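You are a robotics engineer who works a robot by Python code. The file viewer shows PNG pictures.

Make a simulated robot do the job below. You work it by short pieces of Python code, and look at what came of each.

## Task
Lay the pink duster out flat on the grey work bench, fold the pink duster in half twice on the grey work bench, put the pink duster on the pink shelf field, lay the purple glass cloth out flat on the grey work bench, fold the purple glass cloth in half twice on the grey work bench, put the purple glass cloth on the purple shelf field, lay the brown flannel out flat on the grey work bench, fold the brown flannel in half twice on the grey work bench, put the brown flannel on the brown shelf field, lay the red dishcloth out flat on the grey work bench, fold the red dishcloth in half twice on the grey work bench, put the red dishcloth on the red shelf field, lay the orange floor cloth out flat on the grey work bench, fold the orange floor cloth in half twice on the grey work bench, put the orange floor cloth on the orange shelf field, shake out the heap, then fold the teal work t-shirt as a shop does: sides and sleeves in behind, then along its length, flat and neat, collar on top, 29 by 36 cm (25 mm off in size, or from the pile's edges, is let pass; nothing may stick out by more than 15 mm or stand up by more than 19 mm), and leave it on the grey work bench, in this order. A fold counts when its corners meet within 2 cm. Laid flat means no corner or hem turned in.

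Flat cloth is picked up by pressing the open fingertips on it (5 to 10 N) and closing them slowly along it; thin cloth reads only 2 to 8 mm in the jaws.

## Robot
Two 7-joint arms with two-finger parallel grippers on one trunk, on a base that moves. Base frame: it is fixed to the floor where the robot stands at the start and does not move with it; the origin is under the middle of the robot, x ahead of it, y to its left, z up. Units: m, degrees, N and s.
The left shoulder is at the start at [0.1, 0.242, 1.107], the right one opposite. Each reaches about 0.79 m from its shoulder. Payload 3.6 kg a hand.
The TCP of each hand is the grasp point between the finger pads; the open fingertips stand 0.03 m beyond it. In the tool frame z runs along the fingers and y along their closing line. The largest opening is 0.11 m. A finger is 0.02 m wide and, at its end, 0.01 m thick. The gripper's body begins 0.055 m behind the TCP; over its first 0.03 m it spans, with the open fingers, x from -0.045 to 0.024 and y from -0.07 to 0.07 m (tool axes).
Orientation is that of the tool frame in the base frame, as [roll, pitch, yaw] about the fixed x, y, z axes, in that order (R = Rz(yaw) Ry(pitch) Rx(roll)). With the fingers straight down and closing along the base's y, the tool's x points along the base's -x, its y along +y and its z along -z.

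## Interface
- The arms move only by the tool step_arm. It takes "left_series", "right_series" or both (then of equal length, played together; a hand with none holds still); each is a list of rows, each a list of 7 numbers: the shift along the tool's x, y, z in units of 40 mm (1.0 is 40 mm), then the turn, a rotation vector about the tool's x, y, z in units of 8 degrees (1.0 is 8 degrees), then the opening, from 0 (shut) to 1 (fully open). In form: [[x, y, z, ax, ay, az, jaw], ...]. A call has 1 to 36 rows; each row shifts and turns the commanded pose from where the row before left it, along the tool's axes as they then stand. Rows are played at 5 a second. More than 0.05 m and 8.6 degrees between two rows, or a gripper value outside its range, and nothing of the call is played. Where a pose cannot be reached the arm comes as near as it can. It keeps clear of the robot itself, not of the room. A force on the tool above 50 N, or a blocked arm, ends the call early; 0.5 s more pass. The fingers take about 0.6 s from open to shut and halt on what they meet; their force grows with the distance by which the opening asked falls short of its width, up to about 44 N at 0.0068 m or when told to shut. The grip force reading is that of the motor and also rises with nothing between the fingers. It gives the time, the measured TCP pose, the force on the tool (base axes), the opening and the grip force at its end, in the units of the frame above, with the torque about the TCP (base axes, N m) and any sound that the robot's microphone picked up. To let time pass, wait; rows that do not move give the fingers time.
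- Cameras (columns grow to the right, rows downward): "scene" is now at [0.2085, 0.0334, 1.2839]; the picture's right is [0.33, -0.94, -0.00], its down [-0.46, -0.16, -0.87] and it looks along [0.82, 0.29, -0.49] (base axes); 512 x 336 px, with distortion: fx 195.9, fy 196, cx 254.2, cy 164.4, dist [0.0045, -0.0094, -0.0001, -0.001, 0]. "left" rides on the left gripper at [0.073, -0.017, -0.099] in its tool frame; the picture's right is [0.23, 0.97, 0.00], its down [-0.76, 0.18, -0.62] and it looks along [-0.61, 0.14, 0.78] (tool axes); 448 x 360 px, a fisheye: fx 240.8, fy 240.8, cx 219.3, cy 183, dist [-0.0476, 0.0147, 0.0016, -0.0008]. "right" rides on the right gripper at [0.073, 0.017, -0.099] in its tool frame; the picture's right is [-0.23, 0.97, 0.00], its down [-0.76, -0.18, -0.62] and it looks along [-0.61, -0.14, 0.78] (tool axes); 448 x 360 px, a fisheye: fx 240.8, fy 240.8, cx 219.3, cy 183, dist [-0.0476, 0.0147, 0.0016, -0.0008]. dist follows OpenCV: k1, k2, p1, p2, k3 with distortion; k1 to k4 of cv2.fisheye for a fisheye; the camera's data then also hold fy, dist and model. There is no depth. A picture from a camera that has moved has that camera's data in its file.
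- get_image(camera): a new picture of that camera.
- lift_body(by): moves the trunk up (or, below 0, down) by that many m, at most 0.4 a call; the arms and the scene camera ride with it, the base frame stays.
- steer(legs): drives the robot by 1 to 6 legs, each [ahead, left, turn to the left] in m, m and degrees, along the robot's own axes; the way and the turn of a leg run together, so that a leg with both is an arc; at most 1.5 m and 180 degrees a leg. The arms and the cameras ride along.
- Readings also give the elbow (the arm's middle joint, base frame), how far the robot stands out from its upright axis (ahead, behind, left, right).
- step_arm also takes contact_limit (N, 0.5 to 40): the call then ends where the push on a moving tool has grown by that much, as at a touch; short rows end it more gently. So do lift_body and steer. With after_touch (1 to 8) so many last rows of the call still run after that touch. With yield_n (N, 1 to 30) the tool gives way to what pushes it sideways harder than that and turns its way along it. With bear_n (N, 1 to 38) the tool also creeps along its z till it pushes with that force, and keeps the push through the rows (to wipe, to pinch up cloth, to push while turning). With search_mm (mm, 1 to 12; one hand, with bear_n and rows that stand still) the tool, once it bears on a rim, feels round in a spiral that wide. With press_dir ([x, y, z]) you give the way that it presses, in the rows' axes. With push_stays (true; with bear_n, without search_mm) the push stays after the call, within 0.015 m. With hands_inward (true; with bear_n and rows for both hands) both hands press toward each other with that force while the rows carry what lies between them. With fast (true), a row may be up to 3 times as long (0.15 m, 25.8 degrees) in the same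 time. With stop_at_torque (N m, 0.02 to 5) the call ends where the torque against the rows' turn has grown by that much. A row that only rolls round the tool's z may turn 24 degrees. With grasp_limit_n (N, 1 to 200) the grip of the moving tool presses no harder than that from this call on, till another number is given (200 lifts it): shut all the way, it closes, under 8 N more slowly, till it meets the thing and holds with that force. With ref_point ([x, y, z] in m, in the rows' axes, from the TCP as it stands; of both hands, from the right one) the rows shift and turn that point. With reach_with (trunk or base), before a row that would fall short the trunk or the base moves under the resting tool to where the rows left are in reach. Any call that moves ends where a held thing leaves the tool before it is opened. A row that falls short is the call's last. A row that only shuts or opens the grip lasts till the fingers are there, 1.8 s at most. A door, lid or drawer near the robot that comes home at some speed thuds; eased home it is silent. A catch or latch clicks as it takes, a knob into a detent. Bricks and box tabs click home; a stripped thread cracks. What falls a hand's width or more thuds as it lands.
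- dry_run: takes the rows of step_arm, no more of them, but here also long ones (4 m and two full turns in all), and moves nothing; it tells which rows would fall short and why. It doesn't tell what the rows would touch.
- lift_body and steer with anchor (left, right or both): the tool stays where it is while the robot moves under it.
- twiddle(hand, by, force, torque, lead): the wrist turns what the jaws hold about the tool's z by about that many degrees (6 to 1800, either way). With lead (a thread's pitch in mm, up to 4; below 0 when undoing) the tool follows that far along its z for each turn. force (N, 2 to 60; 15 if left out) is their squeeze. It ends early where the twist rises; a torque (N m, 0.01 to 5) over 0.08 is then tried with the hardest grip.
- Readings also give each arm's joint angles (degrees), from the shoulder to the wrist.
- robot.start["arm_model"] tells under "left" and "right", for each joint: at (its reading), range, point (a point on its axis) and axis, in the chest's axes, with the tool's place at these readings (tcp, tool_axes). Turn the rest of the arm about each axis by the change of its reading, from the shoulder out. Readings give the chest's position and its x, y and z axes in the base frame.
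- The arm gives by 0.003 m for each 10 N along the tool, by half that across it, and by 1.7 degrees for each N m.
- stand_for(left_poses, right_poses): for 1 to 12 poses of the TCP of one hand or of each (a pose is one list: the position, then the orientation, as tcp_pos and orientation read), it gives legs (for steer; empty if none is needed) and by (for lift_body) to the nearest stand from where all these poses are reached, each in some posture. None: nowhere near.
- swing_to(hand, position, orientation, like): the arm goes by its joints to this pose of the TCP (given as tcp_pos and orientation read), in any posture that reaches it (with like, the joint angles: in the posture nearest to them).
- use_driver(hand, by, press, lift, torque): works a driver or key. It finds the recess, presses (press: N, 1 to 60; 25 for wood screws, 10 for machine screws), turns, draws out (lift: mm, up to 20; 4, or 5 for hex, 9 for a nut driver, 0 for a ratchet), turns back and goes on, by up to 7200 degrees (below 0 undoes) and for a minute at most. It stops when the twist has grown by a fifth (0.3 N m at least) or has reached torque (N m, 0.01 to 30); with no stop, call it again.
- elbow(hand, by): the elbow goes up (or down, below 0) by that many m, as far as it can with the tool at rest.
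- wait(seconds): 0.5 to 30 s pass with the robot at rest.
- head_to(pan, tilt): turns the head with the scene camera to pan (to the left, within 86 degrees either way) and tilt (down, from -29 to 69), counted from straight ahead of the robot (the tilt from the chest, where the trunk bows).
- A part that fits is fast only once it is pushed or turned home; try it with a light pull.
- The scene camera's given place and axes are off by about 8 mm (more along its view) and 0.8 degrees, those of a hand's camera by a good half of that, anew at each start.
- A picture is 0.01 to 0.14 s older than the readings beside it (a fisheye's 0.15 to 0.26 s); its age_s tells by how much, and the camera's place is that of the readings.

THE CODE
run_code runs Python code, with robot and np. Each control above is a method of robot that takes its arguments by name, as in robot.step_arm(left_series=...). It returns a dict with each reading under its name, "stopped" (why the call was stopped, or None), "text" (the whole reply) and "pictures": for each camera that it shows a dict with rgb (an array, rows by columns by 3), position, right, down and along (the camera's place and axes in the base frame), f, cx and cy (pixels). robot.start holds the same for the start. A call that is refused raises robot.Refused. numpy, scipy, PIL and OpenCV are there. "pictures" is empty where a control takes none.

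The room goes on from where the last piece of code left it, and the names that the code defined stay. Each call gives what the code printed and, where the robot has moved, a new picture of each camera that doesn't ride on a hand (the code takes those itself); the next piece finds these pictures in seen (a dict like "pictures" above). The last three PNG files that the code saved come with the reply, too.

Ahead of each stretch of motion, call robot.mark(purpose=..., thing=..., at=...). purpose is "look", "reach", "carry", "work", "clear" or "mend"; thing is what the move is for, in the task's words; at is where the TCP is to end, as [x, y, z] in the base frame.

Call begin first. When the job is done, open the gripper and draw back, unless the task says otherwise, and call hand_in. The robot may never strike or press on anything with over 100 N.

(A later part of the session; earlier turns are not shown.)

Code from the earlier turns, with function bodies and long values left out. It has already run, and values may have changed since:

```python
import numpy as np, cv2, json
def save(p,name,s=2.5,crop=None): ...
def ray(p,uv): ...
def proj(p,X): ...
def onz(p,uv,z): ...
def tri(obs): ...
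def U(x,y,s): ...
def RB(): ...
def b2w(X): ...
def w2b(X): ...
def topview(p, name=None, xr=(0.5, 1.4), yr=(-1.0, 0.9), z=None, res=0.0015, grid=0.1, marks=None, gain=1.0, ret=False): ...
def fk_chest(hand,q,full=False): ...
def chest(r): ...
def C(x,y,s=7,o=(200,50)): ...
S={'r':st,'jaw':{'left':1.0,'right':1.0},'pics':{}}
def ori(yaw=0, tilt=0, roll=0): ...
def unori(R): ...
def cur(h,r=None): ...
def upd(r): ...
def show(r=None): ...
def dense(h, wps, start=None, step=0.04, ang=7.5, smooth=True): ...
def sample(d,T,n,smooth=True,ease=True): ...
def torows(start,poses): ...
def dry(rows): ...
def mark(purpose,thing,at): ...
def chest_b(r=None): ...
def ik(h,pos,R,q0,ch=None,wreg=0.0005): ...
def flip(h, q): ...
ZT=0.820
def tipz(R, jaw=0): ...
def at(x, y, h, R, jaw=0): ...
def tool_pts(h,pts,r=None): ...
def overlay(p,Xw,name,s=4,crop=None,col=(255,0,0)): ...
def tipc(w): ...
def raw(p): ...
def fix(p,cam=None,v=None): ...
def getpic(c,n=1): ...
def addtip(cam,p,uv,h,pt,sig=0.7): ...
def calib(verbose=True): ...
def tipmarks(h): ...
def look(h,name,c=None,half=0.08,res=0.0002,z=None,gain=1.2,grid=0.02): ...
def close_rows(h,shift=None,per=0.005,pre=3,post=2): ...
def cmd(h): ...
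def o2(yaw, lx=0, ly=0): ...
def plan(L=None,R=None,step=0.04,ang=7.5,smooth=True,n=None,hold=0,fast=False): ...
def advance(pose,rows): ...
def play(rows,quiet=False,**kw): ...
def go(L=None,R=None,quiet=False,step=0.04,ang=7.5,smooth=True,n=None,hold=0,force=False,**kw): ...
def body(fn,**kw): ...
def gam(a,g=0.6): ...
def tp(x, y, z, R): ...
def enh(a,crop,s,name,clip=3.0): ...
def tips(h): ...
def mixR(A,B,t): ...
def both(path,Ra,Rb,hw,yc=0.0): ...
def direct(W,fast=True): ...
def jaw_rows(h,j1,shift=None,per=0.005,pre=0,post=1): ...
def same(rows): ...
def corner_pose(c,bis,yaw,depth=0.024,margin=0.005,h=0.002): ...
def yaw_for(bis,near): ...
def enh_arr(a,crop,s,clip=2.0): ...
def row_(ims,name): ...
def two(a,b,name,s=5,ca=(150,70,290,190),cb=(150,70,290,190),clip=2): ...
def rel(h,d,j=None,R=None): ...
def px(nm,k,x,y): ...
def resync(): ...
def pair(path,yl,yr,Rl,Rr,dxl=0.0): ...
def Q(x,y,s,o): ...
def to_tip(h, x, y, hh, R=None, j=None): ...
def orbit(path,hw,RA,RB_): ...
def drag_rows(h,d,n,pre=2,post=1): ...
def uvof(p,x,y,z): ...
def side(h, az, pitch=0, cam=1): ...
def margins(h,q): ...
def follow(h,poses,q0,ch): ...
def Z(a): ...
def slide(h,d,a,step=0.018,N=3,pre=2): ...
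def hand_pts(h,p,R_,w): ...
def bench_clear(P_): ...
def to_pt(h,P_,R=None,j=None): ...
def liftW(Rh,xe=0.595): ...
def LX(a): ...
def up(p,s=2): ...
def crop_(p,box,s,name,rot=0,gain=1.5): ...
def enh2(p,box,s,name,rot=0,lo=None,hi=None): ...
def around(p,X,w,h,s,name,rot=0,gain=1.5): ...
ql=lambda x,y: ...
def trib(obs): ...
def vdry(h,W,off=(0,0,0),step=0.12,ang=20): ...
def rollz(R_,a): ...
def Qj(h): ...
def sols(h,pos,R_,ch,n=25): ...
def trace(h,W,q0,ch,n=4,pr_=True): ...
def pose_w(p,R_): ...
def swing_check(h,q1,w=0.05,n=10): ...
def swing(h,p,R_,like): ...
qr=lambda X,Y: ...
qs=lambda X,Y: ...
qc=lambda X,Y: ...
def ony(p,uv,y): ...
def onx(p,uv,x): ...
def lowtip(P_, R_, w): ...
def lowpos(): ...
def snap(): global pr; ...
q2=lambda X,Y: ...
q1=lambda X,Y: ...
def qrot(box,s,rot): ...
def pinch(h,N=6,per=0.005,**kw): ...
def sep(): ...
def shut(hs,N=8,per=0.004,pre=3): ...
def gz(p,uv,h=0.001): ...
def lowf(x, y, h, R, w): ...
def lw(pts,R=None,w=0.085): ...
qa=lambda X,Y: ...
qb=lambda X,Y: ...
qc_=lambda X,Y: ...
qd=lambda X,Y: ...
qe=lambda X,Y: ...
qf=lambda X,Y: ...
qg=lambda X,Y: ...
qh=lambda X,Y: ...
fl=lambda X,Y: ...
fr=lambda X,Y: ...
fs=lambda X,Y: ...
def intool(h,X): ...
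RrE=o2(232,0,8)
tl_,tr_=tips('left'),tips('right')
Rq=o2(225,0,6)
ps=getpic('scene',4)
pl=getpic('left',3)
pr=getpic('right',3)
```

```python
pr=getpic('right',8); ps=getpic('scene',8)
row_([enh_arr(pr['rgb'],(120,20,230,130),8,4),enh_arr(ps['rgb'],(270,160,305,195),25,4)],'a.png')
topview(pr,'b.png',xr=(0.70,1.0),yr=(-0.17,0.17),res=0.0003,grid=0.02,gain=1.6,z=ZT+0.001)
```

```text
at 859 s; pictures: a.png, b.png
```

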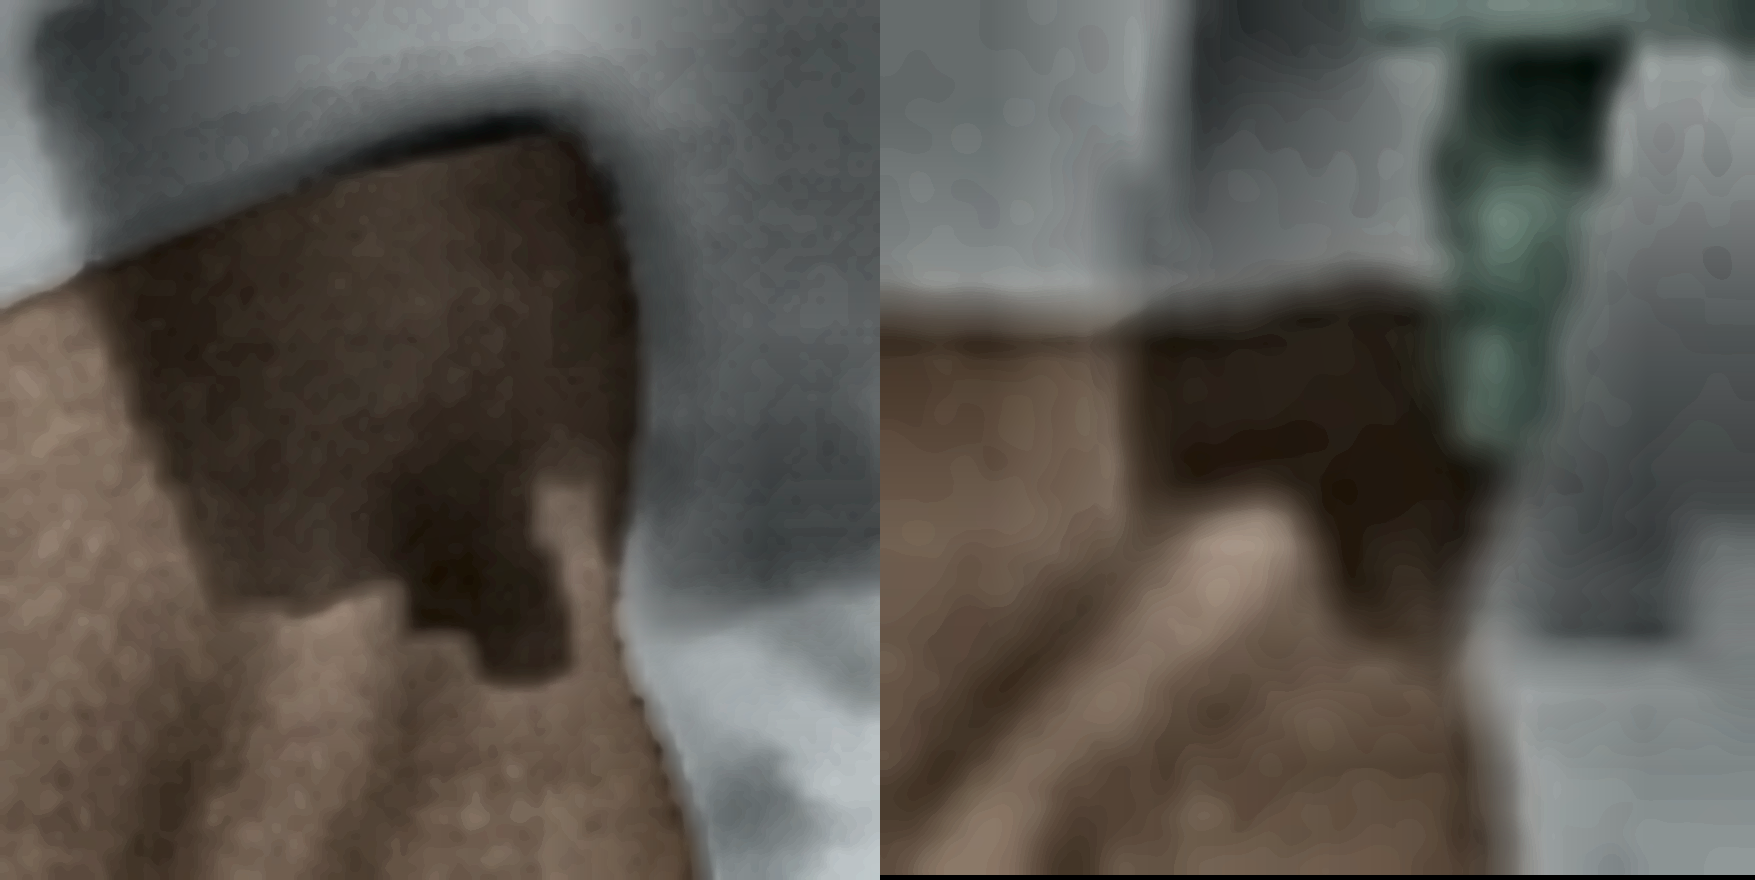

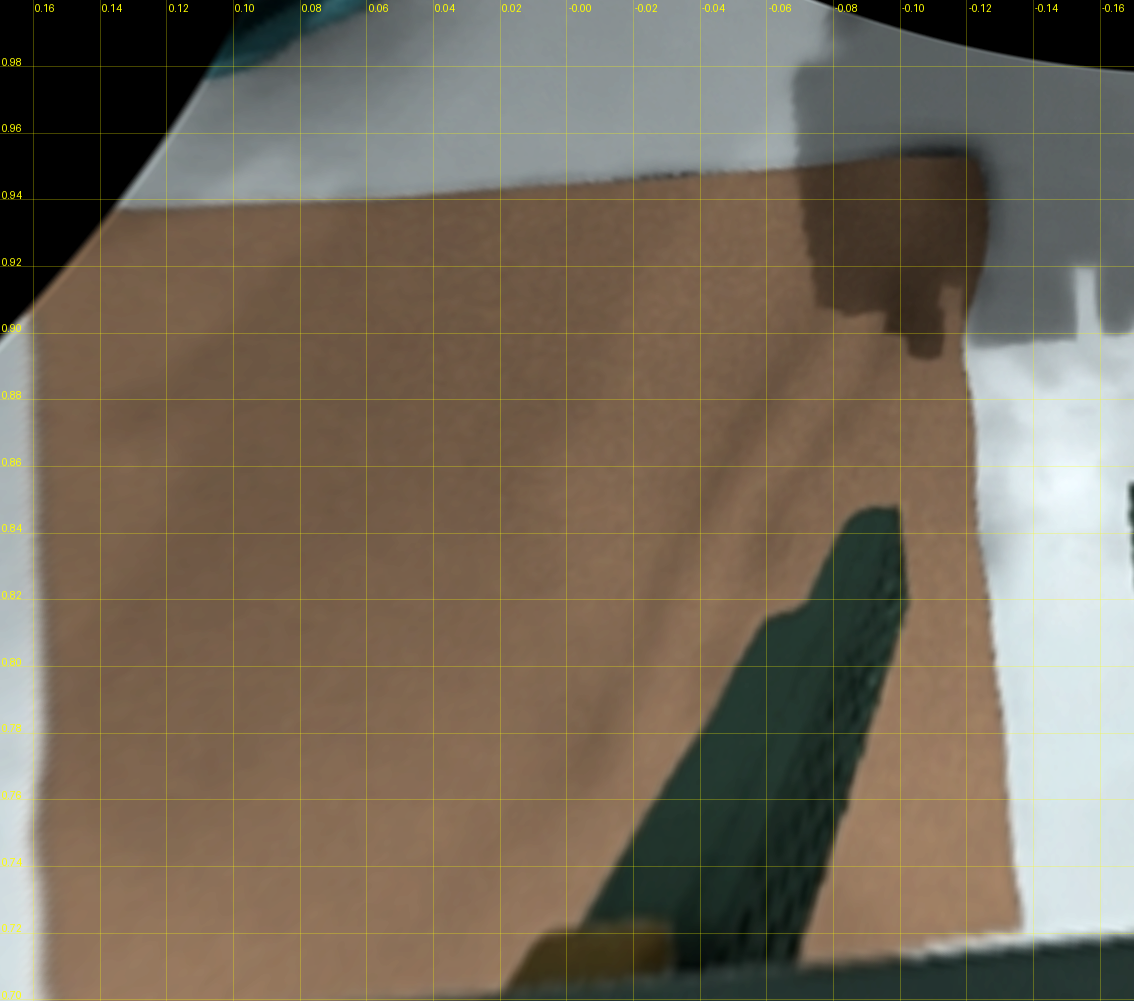

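```python
Rl=o2(271.5); Rr=o2(94); J=0.068/0.11
mark('reach','brown flannel',at(0.842,-0.122,0.002,Rr))
go(L=[(at(0.84,0.172,0.05,o2(276),J),o2(276),0.5),(at(0.8155,0.158,0.03,Rl,J),Rl,J)],R=[(at(0.865,-0.13,0.06,o2(140),J),o2(140),0.5),(at(0.85,-0.122,0.03,Rr,J),Rr,J)],step=0.03,hold=1)
prA=pr; ps=getpic('scene',6); pl=getpic('left',6); pr=getpic('right',8)
row_([enh_arr(pr['rgb'],(70,110,190,220),8,4),enh_arr(ps['rgb'],(270,160,305,195),25,4)],'a.png')
M=np.r_[tipmarks('left'),tipmarks('right')]
row_([topview(pl,None,xr=(0.67,0.99),yr=(0.05,0.2),res=0.0003,grid=0.02,gain=1.5,z=ZT+0.001,marks=M),topview(pr,None,xr=(0.67,0.99),yr=(-0.17,-0.02),res=0.0003,grid=0.02,gain=1.5,z=ZT+0.001,marks=M)],'b.png')
```

```text
t 862.7 stopped: None
  left [0.8166 0.1582 0.8782] [-88.8  -0.2  -0.4] F [ 0.3  0.9 -0.5] w 0.068 g 0.1 q [75, 36, -79, 89, -142, 106, 110]
  right [ 0.8493 -0.1216  0.8815] [94.1 -0.4 -0.3] F [-0.4 -0.5 -0.5] w 0.0681 g 0.1 q [74, 16, -74, 73, 102, -112, -4]
  base [ 0.296 -0.032] 0.1 chest [ 0.349 -0.033  1.195] bow 8.1 trunk [-0.309, 0.454]
at 863 s; pictures: scene, a.png, b.png
```

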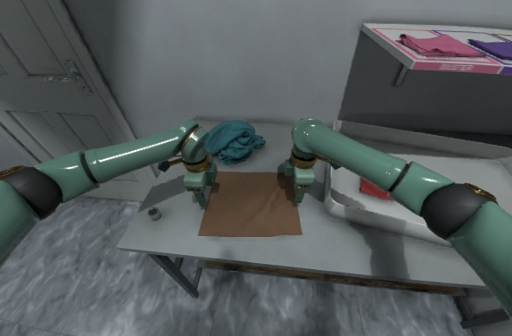

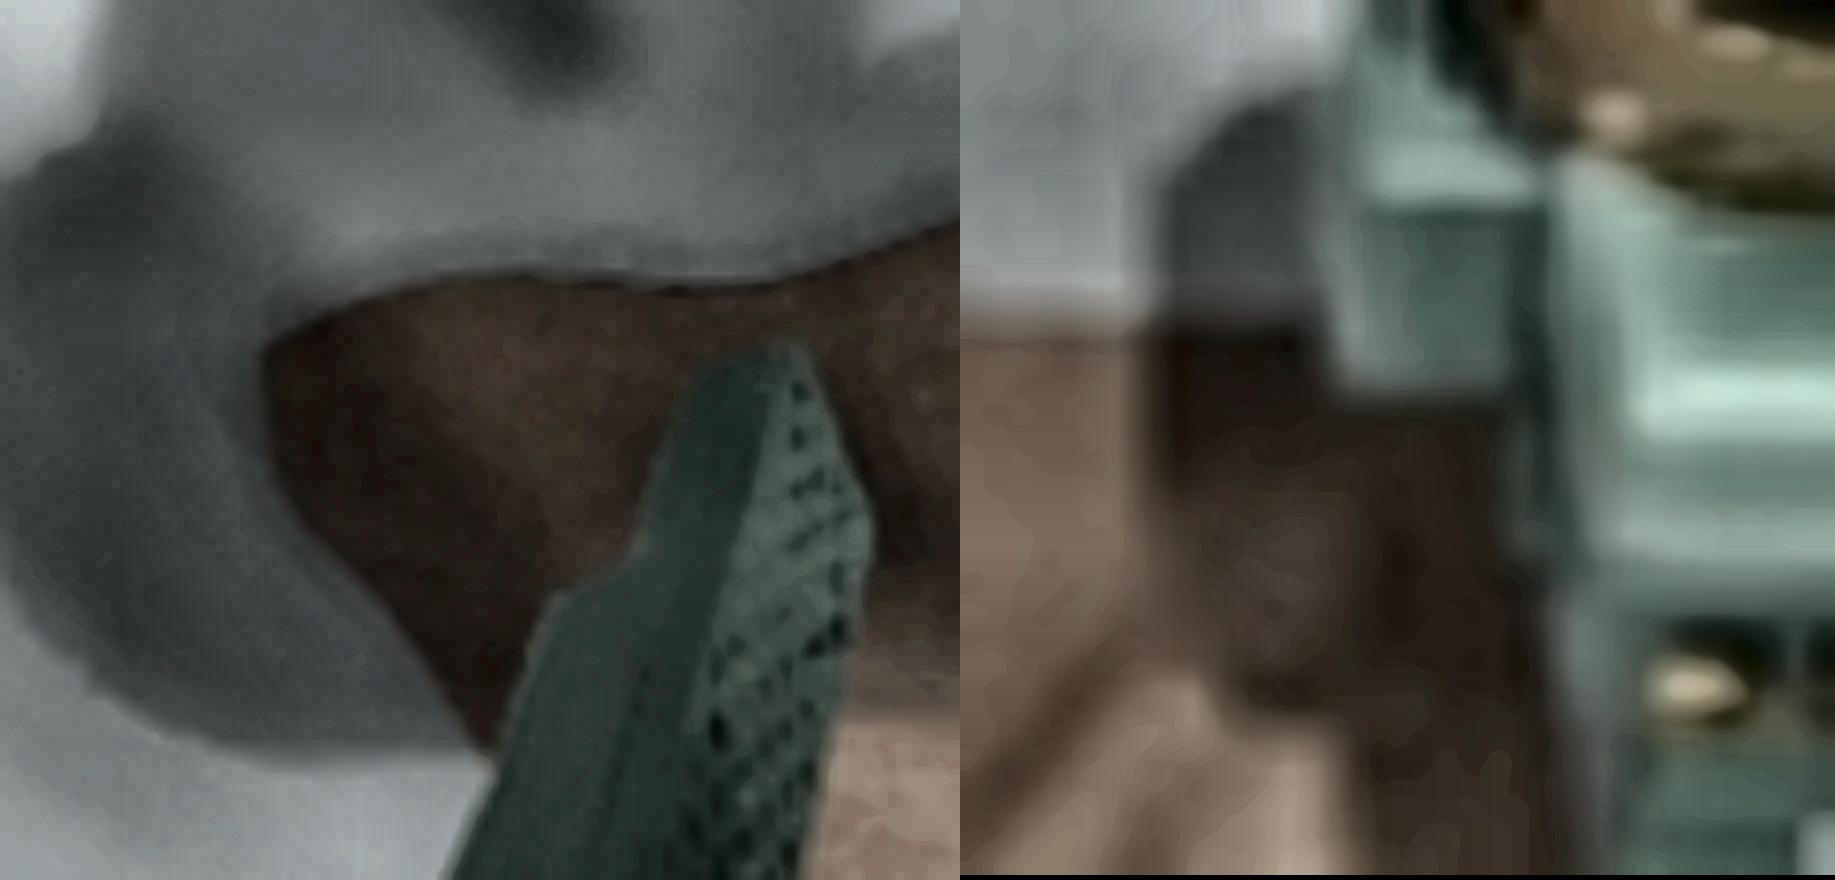

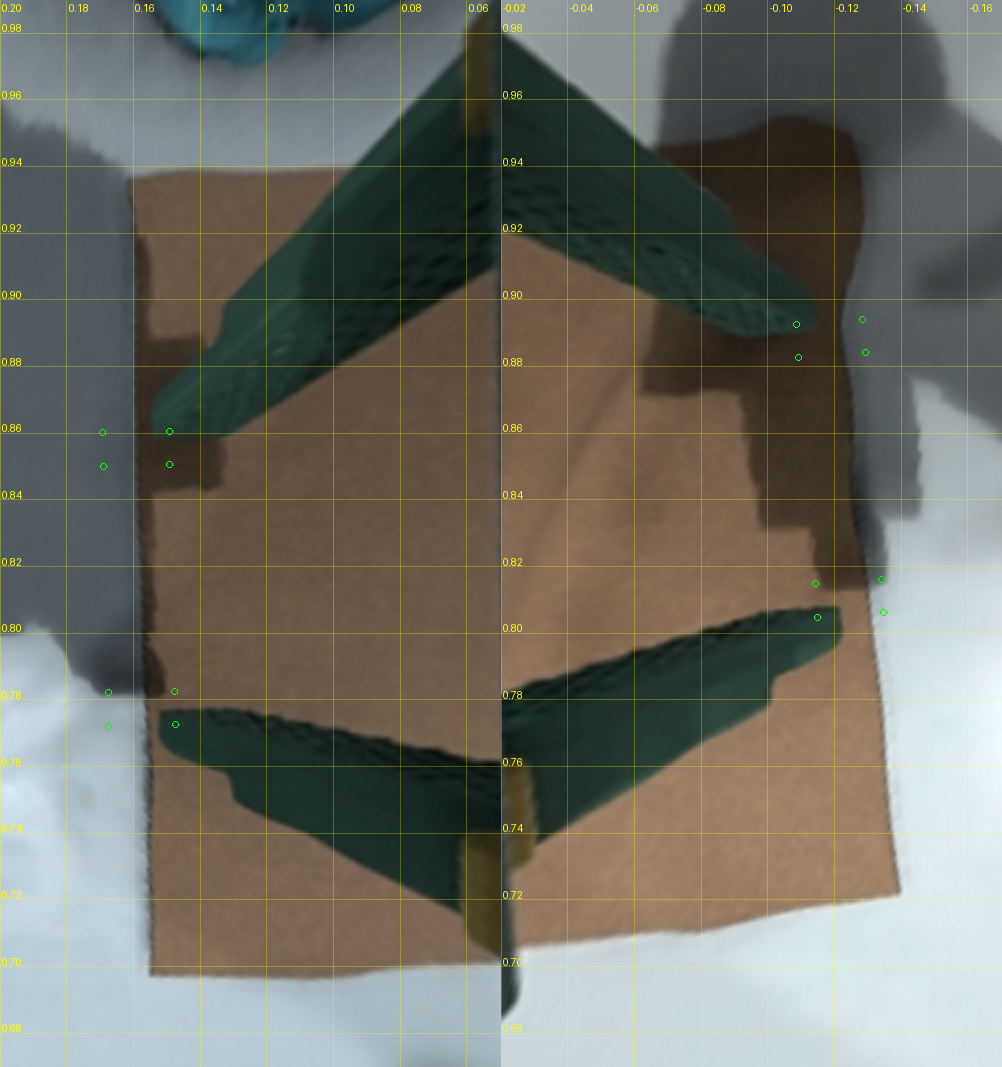

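```python
mark('work','brown flannel',at(0.918,-0.122,0.002,Rr))
r=go(R=[to_tip('right',0.888,-0.108,0.022,Rr,J),to_tip('right',0.895,-0.110,0.009,Rr,J),to_tip('right',0.903,-0.114,0.0025,Rr,J),to_tip('right',0.918,-0.121,0.0015,Rr,J),to_tip('right',0.918,-0.123,0.012,Rr,J),to_tip('right',0.88,-0.124,0.028,Rr,J),to_tip('right',0.843,-0.124,0.02,Rr,J)],step=0.012,hold=1)
pr=getpic('right',8); ps=getpic('scene',6)
row_([enh_arr(pr['rgb'],(60,100,180,210),8,4),enh_arr(ps['rgb'],(190,160,315,245),8,3)],'a.png')
M=np.r_[tipmarks('left'),tipmarks('right')]
topview(pr,'b.png',xr=(0.67,0.99),yr=(-0.17,-0.02),res=0.0003,grid=0.02,gain=1.8,z=ZT+0.001,marks=M)
```

```text
t 866.4 stopped: None
  left [0.8171 0.1582 0.8777] [-88.8  -0.2  -0.4] F [ 0.2 -0.1 -0.3] w 0.068 g 0.0 q [75, 36, -79, 89, -142, 106, 110]
  right [ 0.8425 -0.1228  0.8687] [94.2 -0.4 -0.4] F [-0.7 -0.7  0.3] w 0.0681 g 0.1 q [73, 17, -74, 74, 100, -110, -5]
  base [ 0.296 -0.032] 0.1 chest [ 0.349 -0.033  1.195] bow 8.1 trunk [-0.309, 0.454]
at 866 s; pictures: scene, a.png, b.png
```

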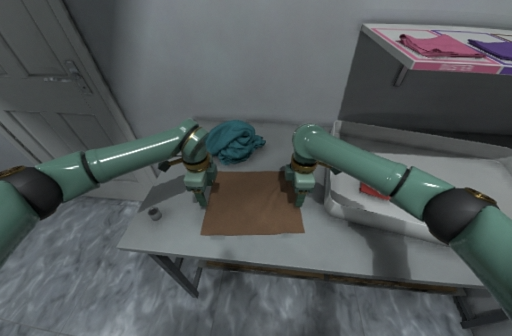

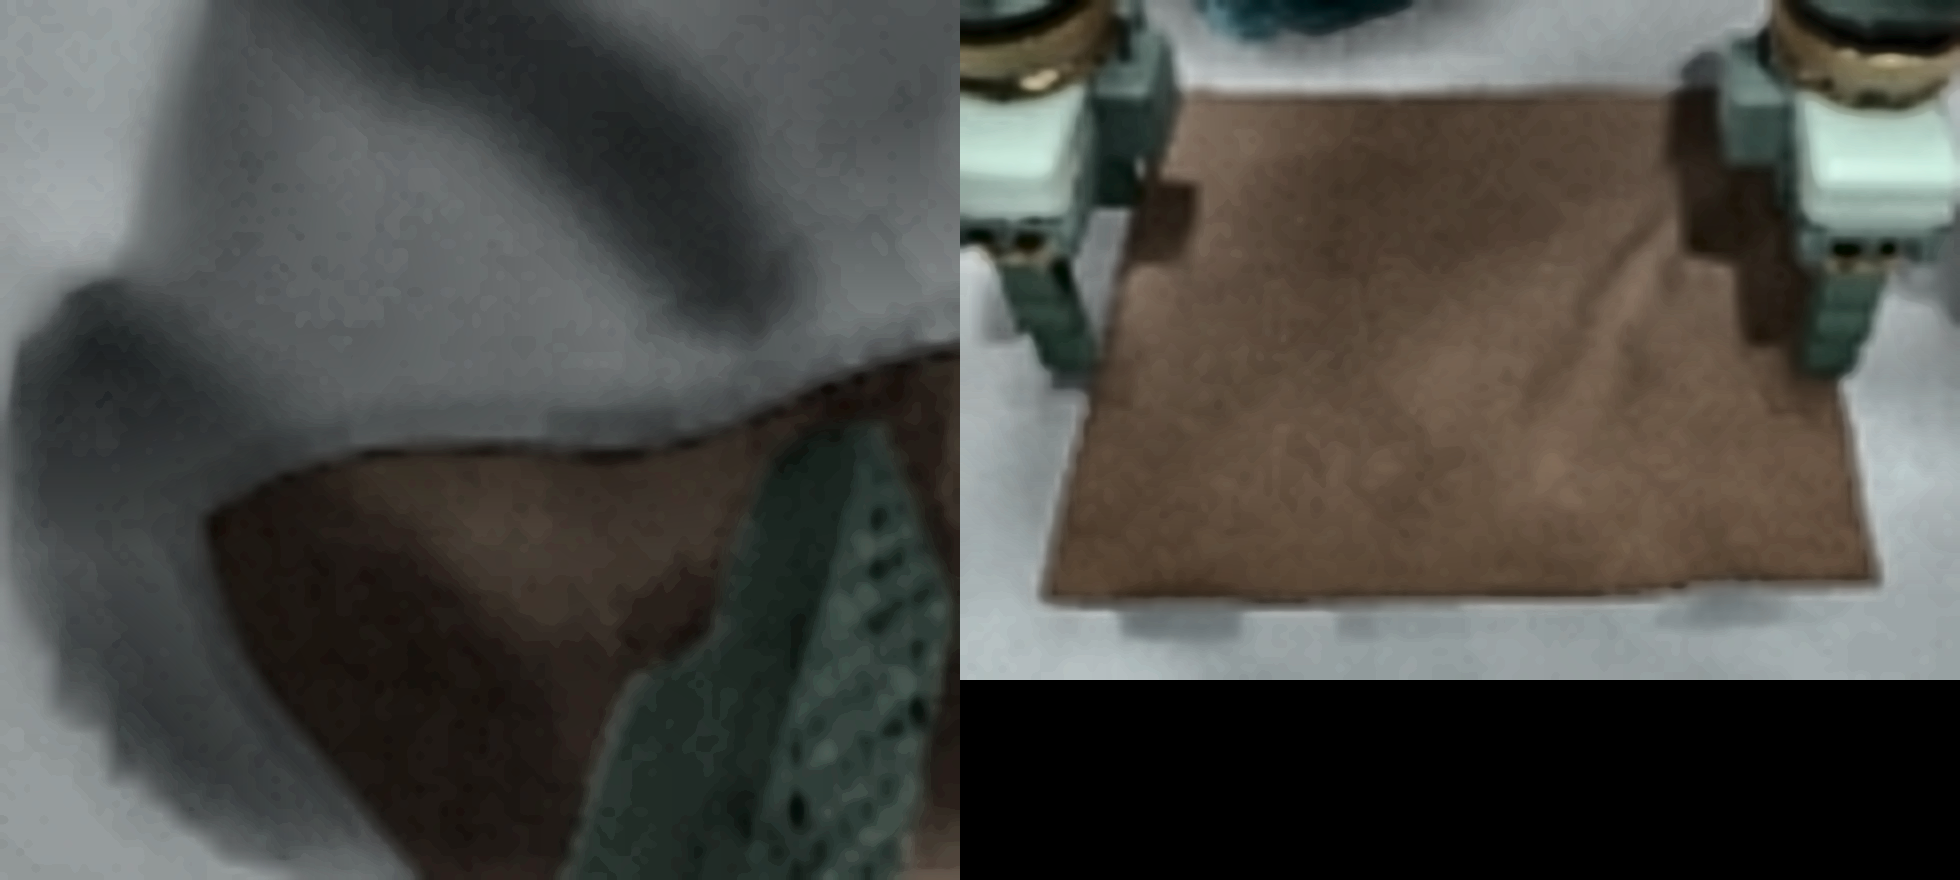

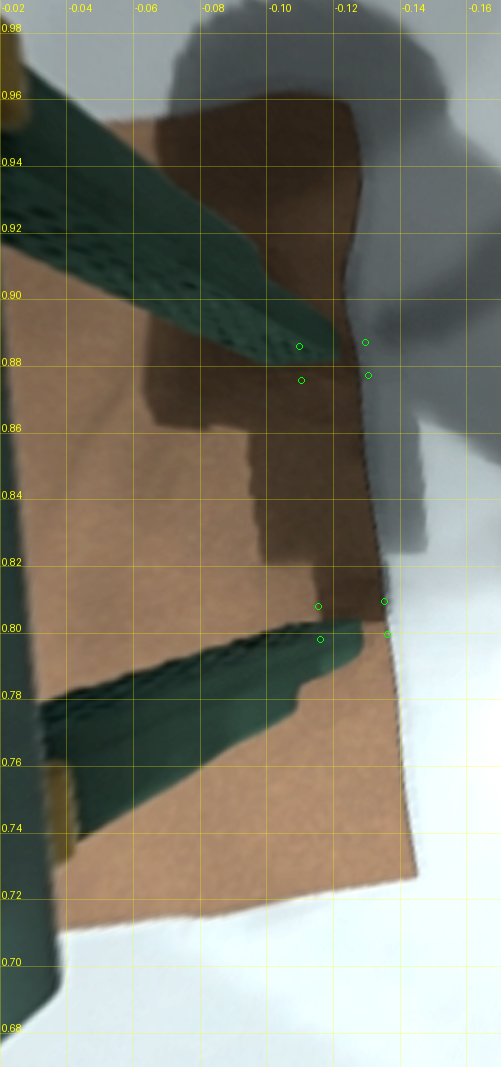

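```python
pl=getpic('left',6)
M=np.r_[tipmarks('left'),tipmarks('right')]
row_([topview(pl,None,xr=(0.67,0.99),yr=(0.05,0.2),res=0.0003,grid=0.02,gain=1.5,z=ZT+0.001,marks=M),topview(ps,None,xr=(0.67,0.99),yr=(-0.17,0.2),res=0.0003,grid=0.02,gain=1.5,z=ZT+0.001,marks=M)],'b.png')
```

```text
at 866 s; pictures: b.png
```

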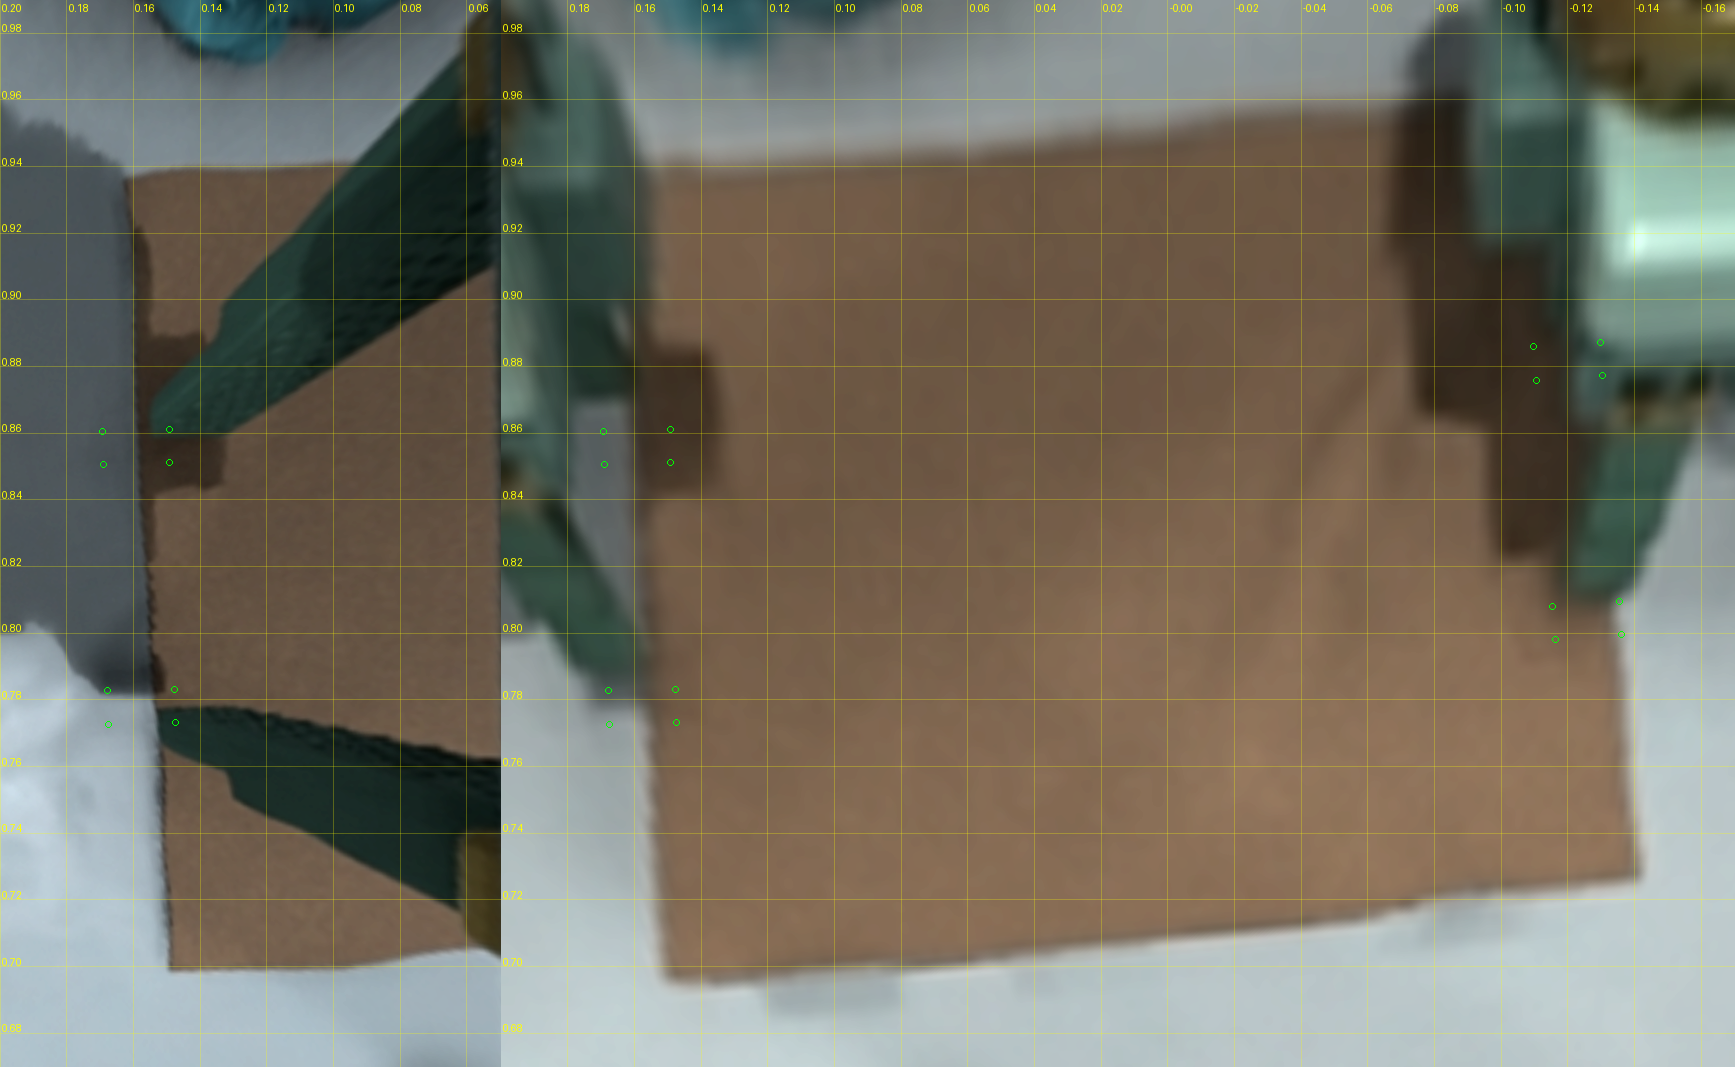

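```python
Rl=o2(273.2); Rr=o2(96)
mark('work','brown flannel',at(0.8465,-0.1275,0.001,Rr))
go(L=[to_tip('left',0.8178,0.1535,0.012,Rl,J),to_tip('left',0.8178,0.1535,0.002,Rl,J)],R=[to_tip('right',0.8465,-0.1275,0.009,Rr,J),to_tip('right',0.8465,-0.1275,0.002,Rr,J)],step=0.015,hold=1,quiet=True)
print(tips('left'),tips('right'))
r=shut(['left','right'],N=6,per=0.004,pre=4)
ps=getpic('scene',4); pl=getpic('left',4); pr=getpic('right',4)
M=np.r_[tipmarks('left'),tipmarks('right')]
def trio(xr=(0.69,0.98),yl=(0.06,0.2),yr=(-0.18,-0.04),res=0.0004,name='b.png',z=0.001):
    M=np.r_[tipmarks('left'),tipmarks('right')]
    row_([topview(pl,None,xr=xr,yr=yl,res=res,grid=0.02,gain=1.6,z=ZT+z,marks=M),topview(ps,None,xr=xr,yr=(yr[0],yl[1]),res=res,grid=0.02,gain=1.5,z=ZT+z,marks=M),topview(pr,None,xr=xr,yr=yr,res=res,grid=0.02,gain=1.8,z=ZT+z,marks=M)],name)
trio()
row_([crop_(pl,(40,60,400,240),3,None,gain=1.6),crop_(pr,(40,60,400,240),3,None,gain=1.8)],'a.png')
```

```text
[0.81691056 0.15470738 0.82210114] [ 0.84824561 -0.12968362  0.82320082]
t 877.0 stopped: None
  left [0.8174 0.1544 0.8518] [-86.8   0.1   0. ] F [1.5 0.4 4.1] w 0.0027 g 13.2 q [72, 34, -78, 87, -144, 103, 112]
  right [ 0.8482 -0.1285  0.8513] [96.3 -0.  -0.3] F [-2.2 -1.2  8.8] w 0.0025 g 24.9 q [71, 17, -74, 71, 97, -108, -11]
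  base [ 0.296 -0.032] 0.1 chest [ 0.348 -0.032  1.195] bow 8.0 trunk [-0.309, 0.454]
at 877 s; pictures: scene, b.png
```

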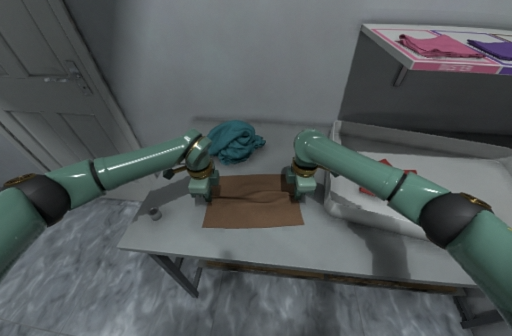

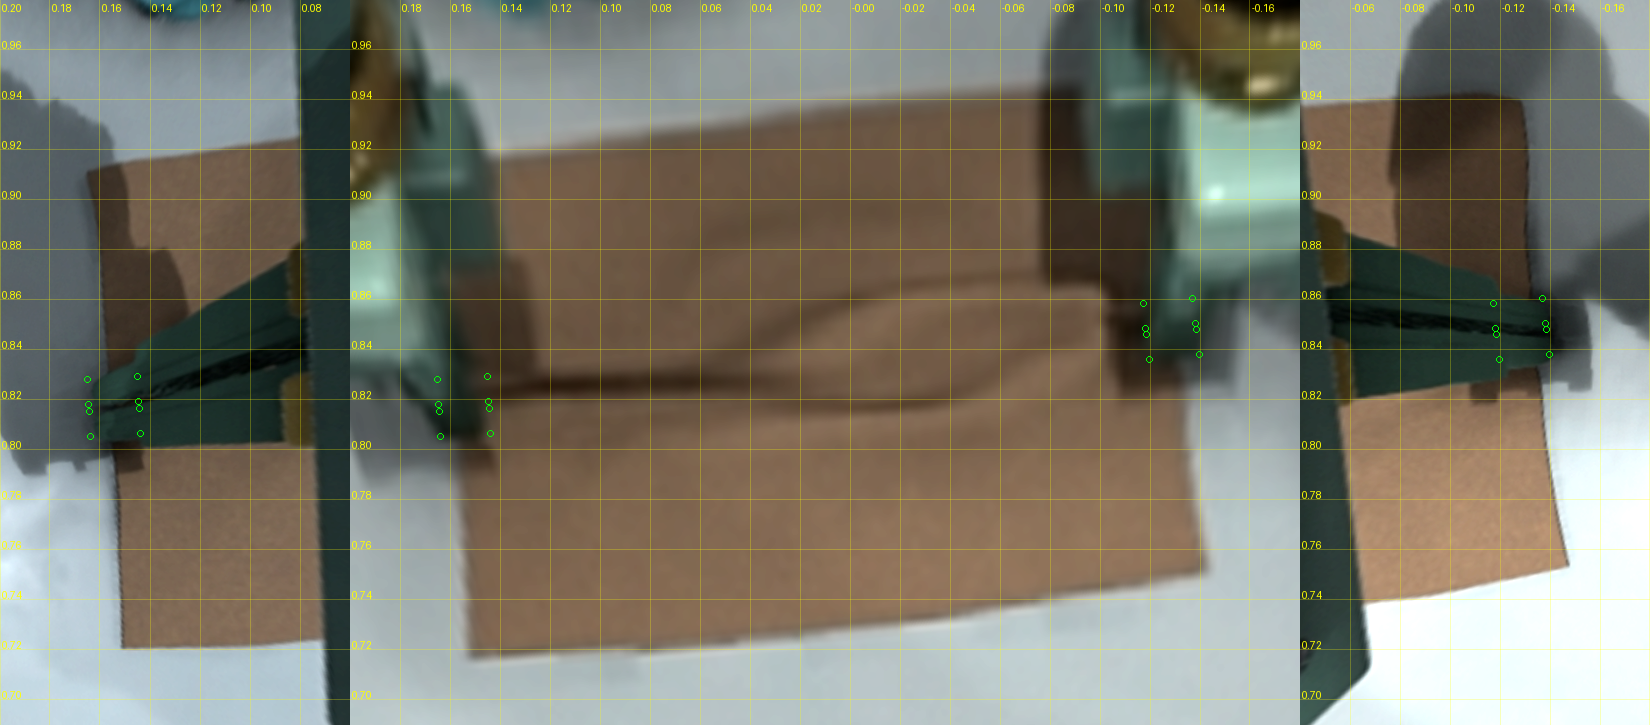

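```python
ps=getpic('scene',10); pl=getpic('left',8); pr=getpic('right',8)
enh_arr(ps['rgb'],(195,170,310,230),14,3).save('a.png')
row_([enh_arr(pl['rgb'],(170,110,280,240),7,4),enh_arr(pr['rgb'],(170,110,280,240),7,4)],'b.png')
```

```text
at 877 s; pictures: a.png, b.png
```

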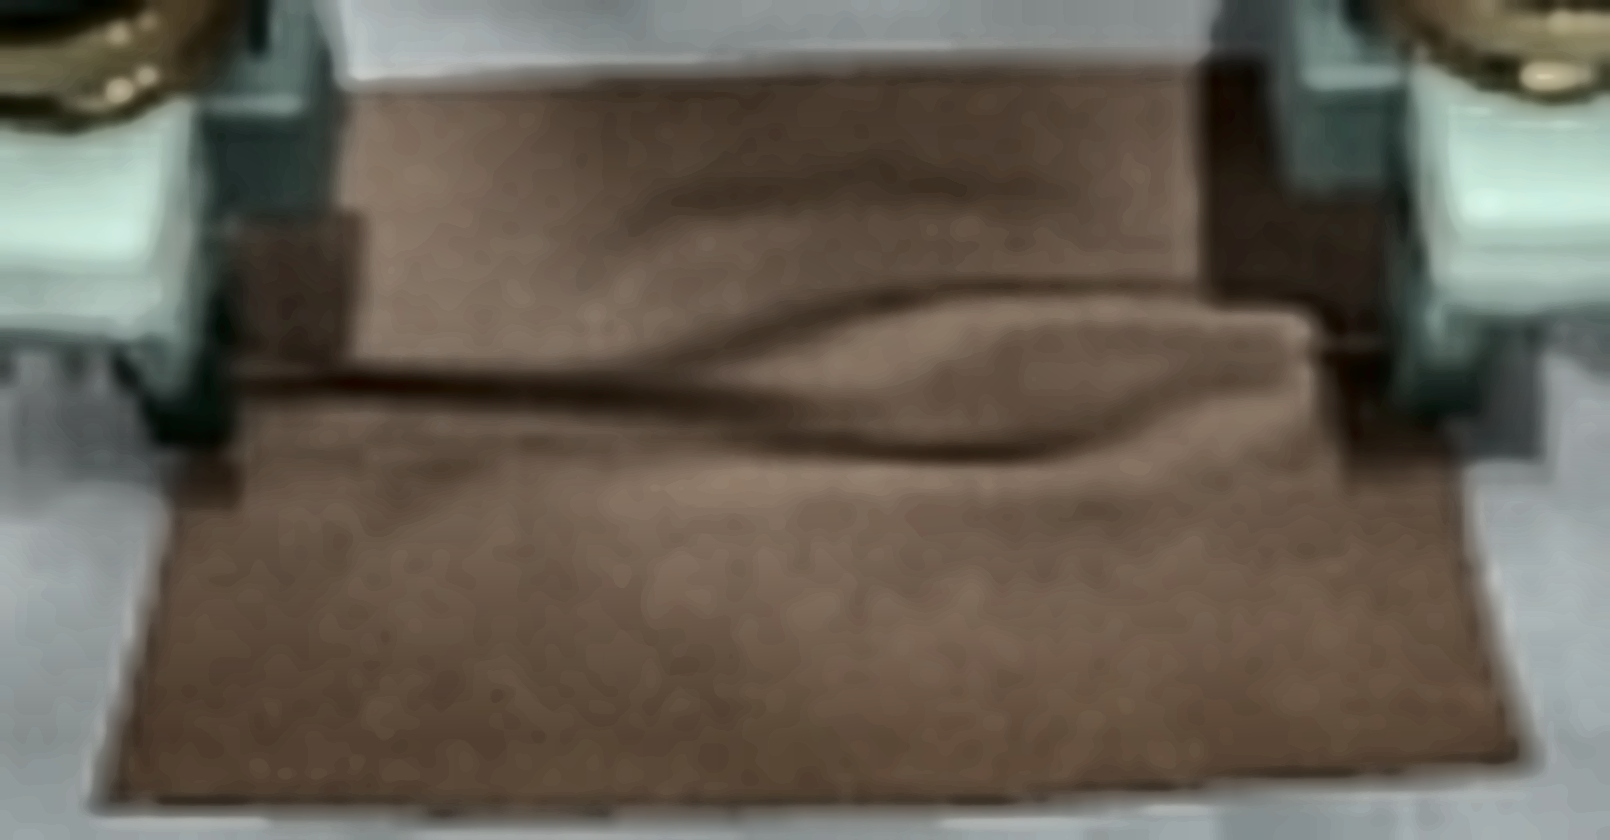

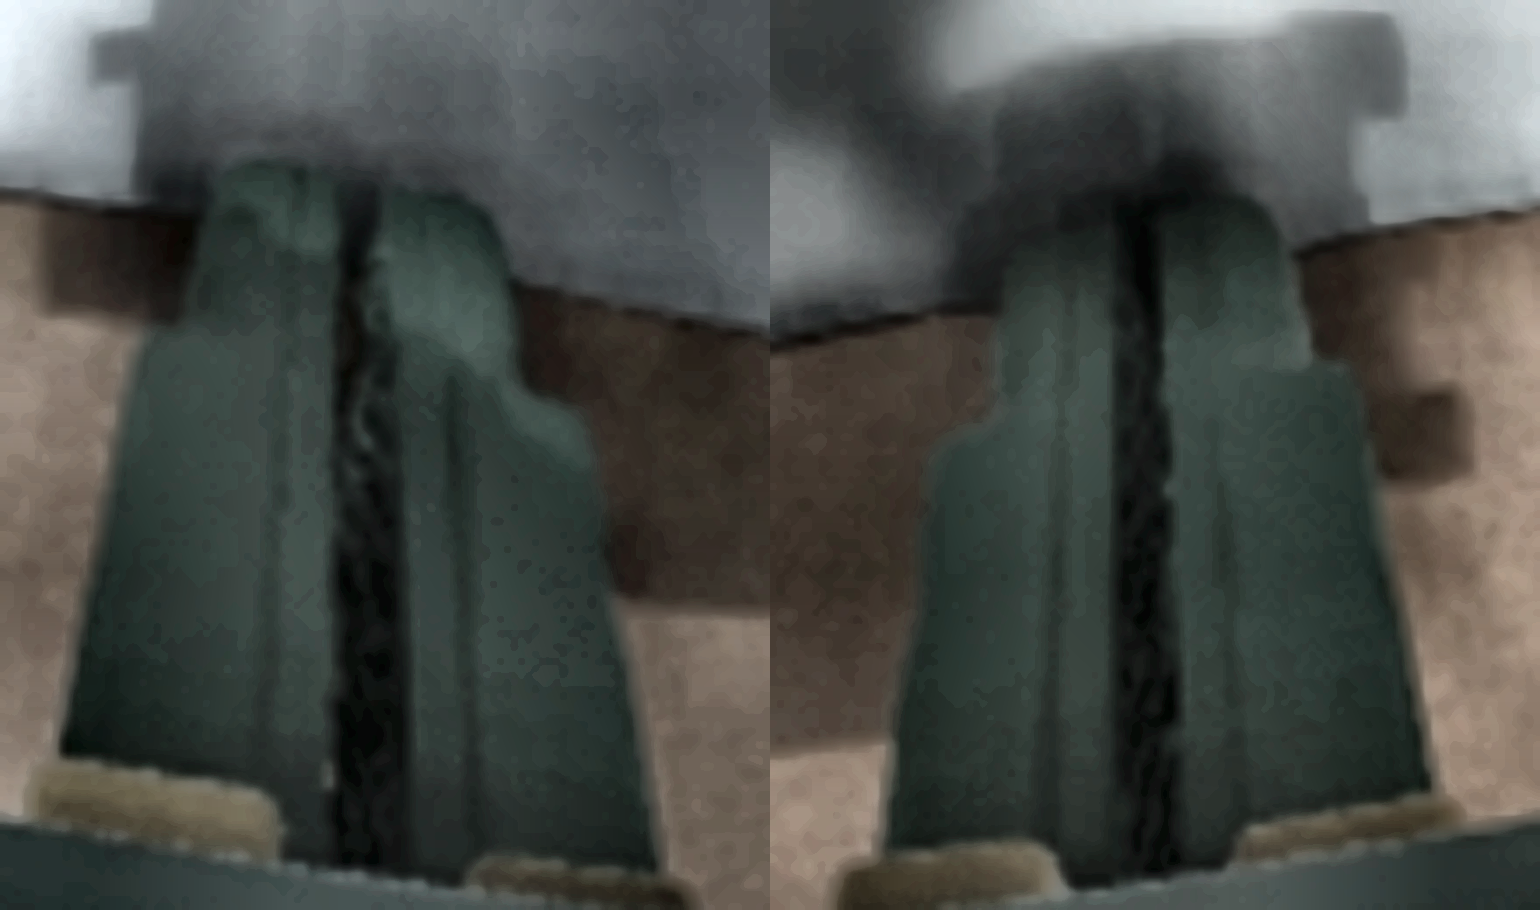

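```python
S['cmd']={}
tl,tr=tips('left'),tips('right'); c=(tl+tr)/2; hw=np.linalg.norm(tl-tr)/2; phi=np.degrees(np.arctan2(*(tl-tr)[1::-1])); print(c,hw,phi)
RA=Z(-phi)@cur('left')[1]; RB_=Z(-phi)@cur('right')[1]
mark('work','brown flannel',(0.60,0.15,0.95))
P=orbit([(c[0],c[1],0.025,phi,0),(c[0]-0.008,c[1],0.07,phi-1,0)],hw+0.0005,RA,RB_)
r=go(**P,step=0.025,hold=1)
ps=getpic('scene',5); pl=getpic('left',4); pr=getpic('right',4)
enh_arr(ps['rgb'],(185,150,320,240),12,3).save('a.png')
row_([crop_(pl,(80,40,380,240),3,None,gain=1.6),crop_(pr,(80,40,380,240),3,None,gain=1.8)],'b.png')
```

```text
[0.8328893  0.01296858 0.82155023] 0.1422646000017875 96.24111348126591
t 878.4 stopped: None
  left [0.81   0.1541 0.9182] [-87.8  -0.   -0.1] F [-1.2 -0.8 -0.7] w 0.0027 g 13.2 q [79, 37, -78, 94, -141, 111, 111]
  right [ 0.8369 -0.1303  0.9195] [95.1 -0.3 -0.1] F [ 0.   0.4 -1.2] w 0.0025 g 25.6 q [78, 20, -74, 81, 108, -116, 1]
  base [ 0.296 -0.032] 0.1 chest [ 0.349 -0.032  1.196] bow 8.1 trunk [-0.309, 0.454]
at 878 s; pictures: scene, a.png, b.png
```

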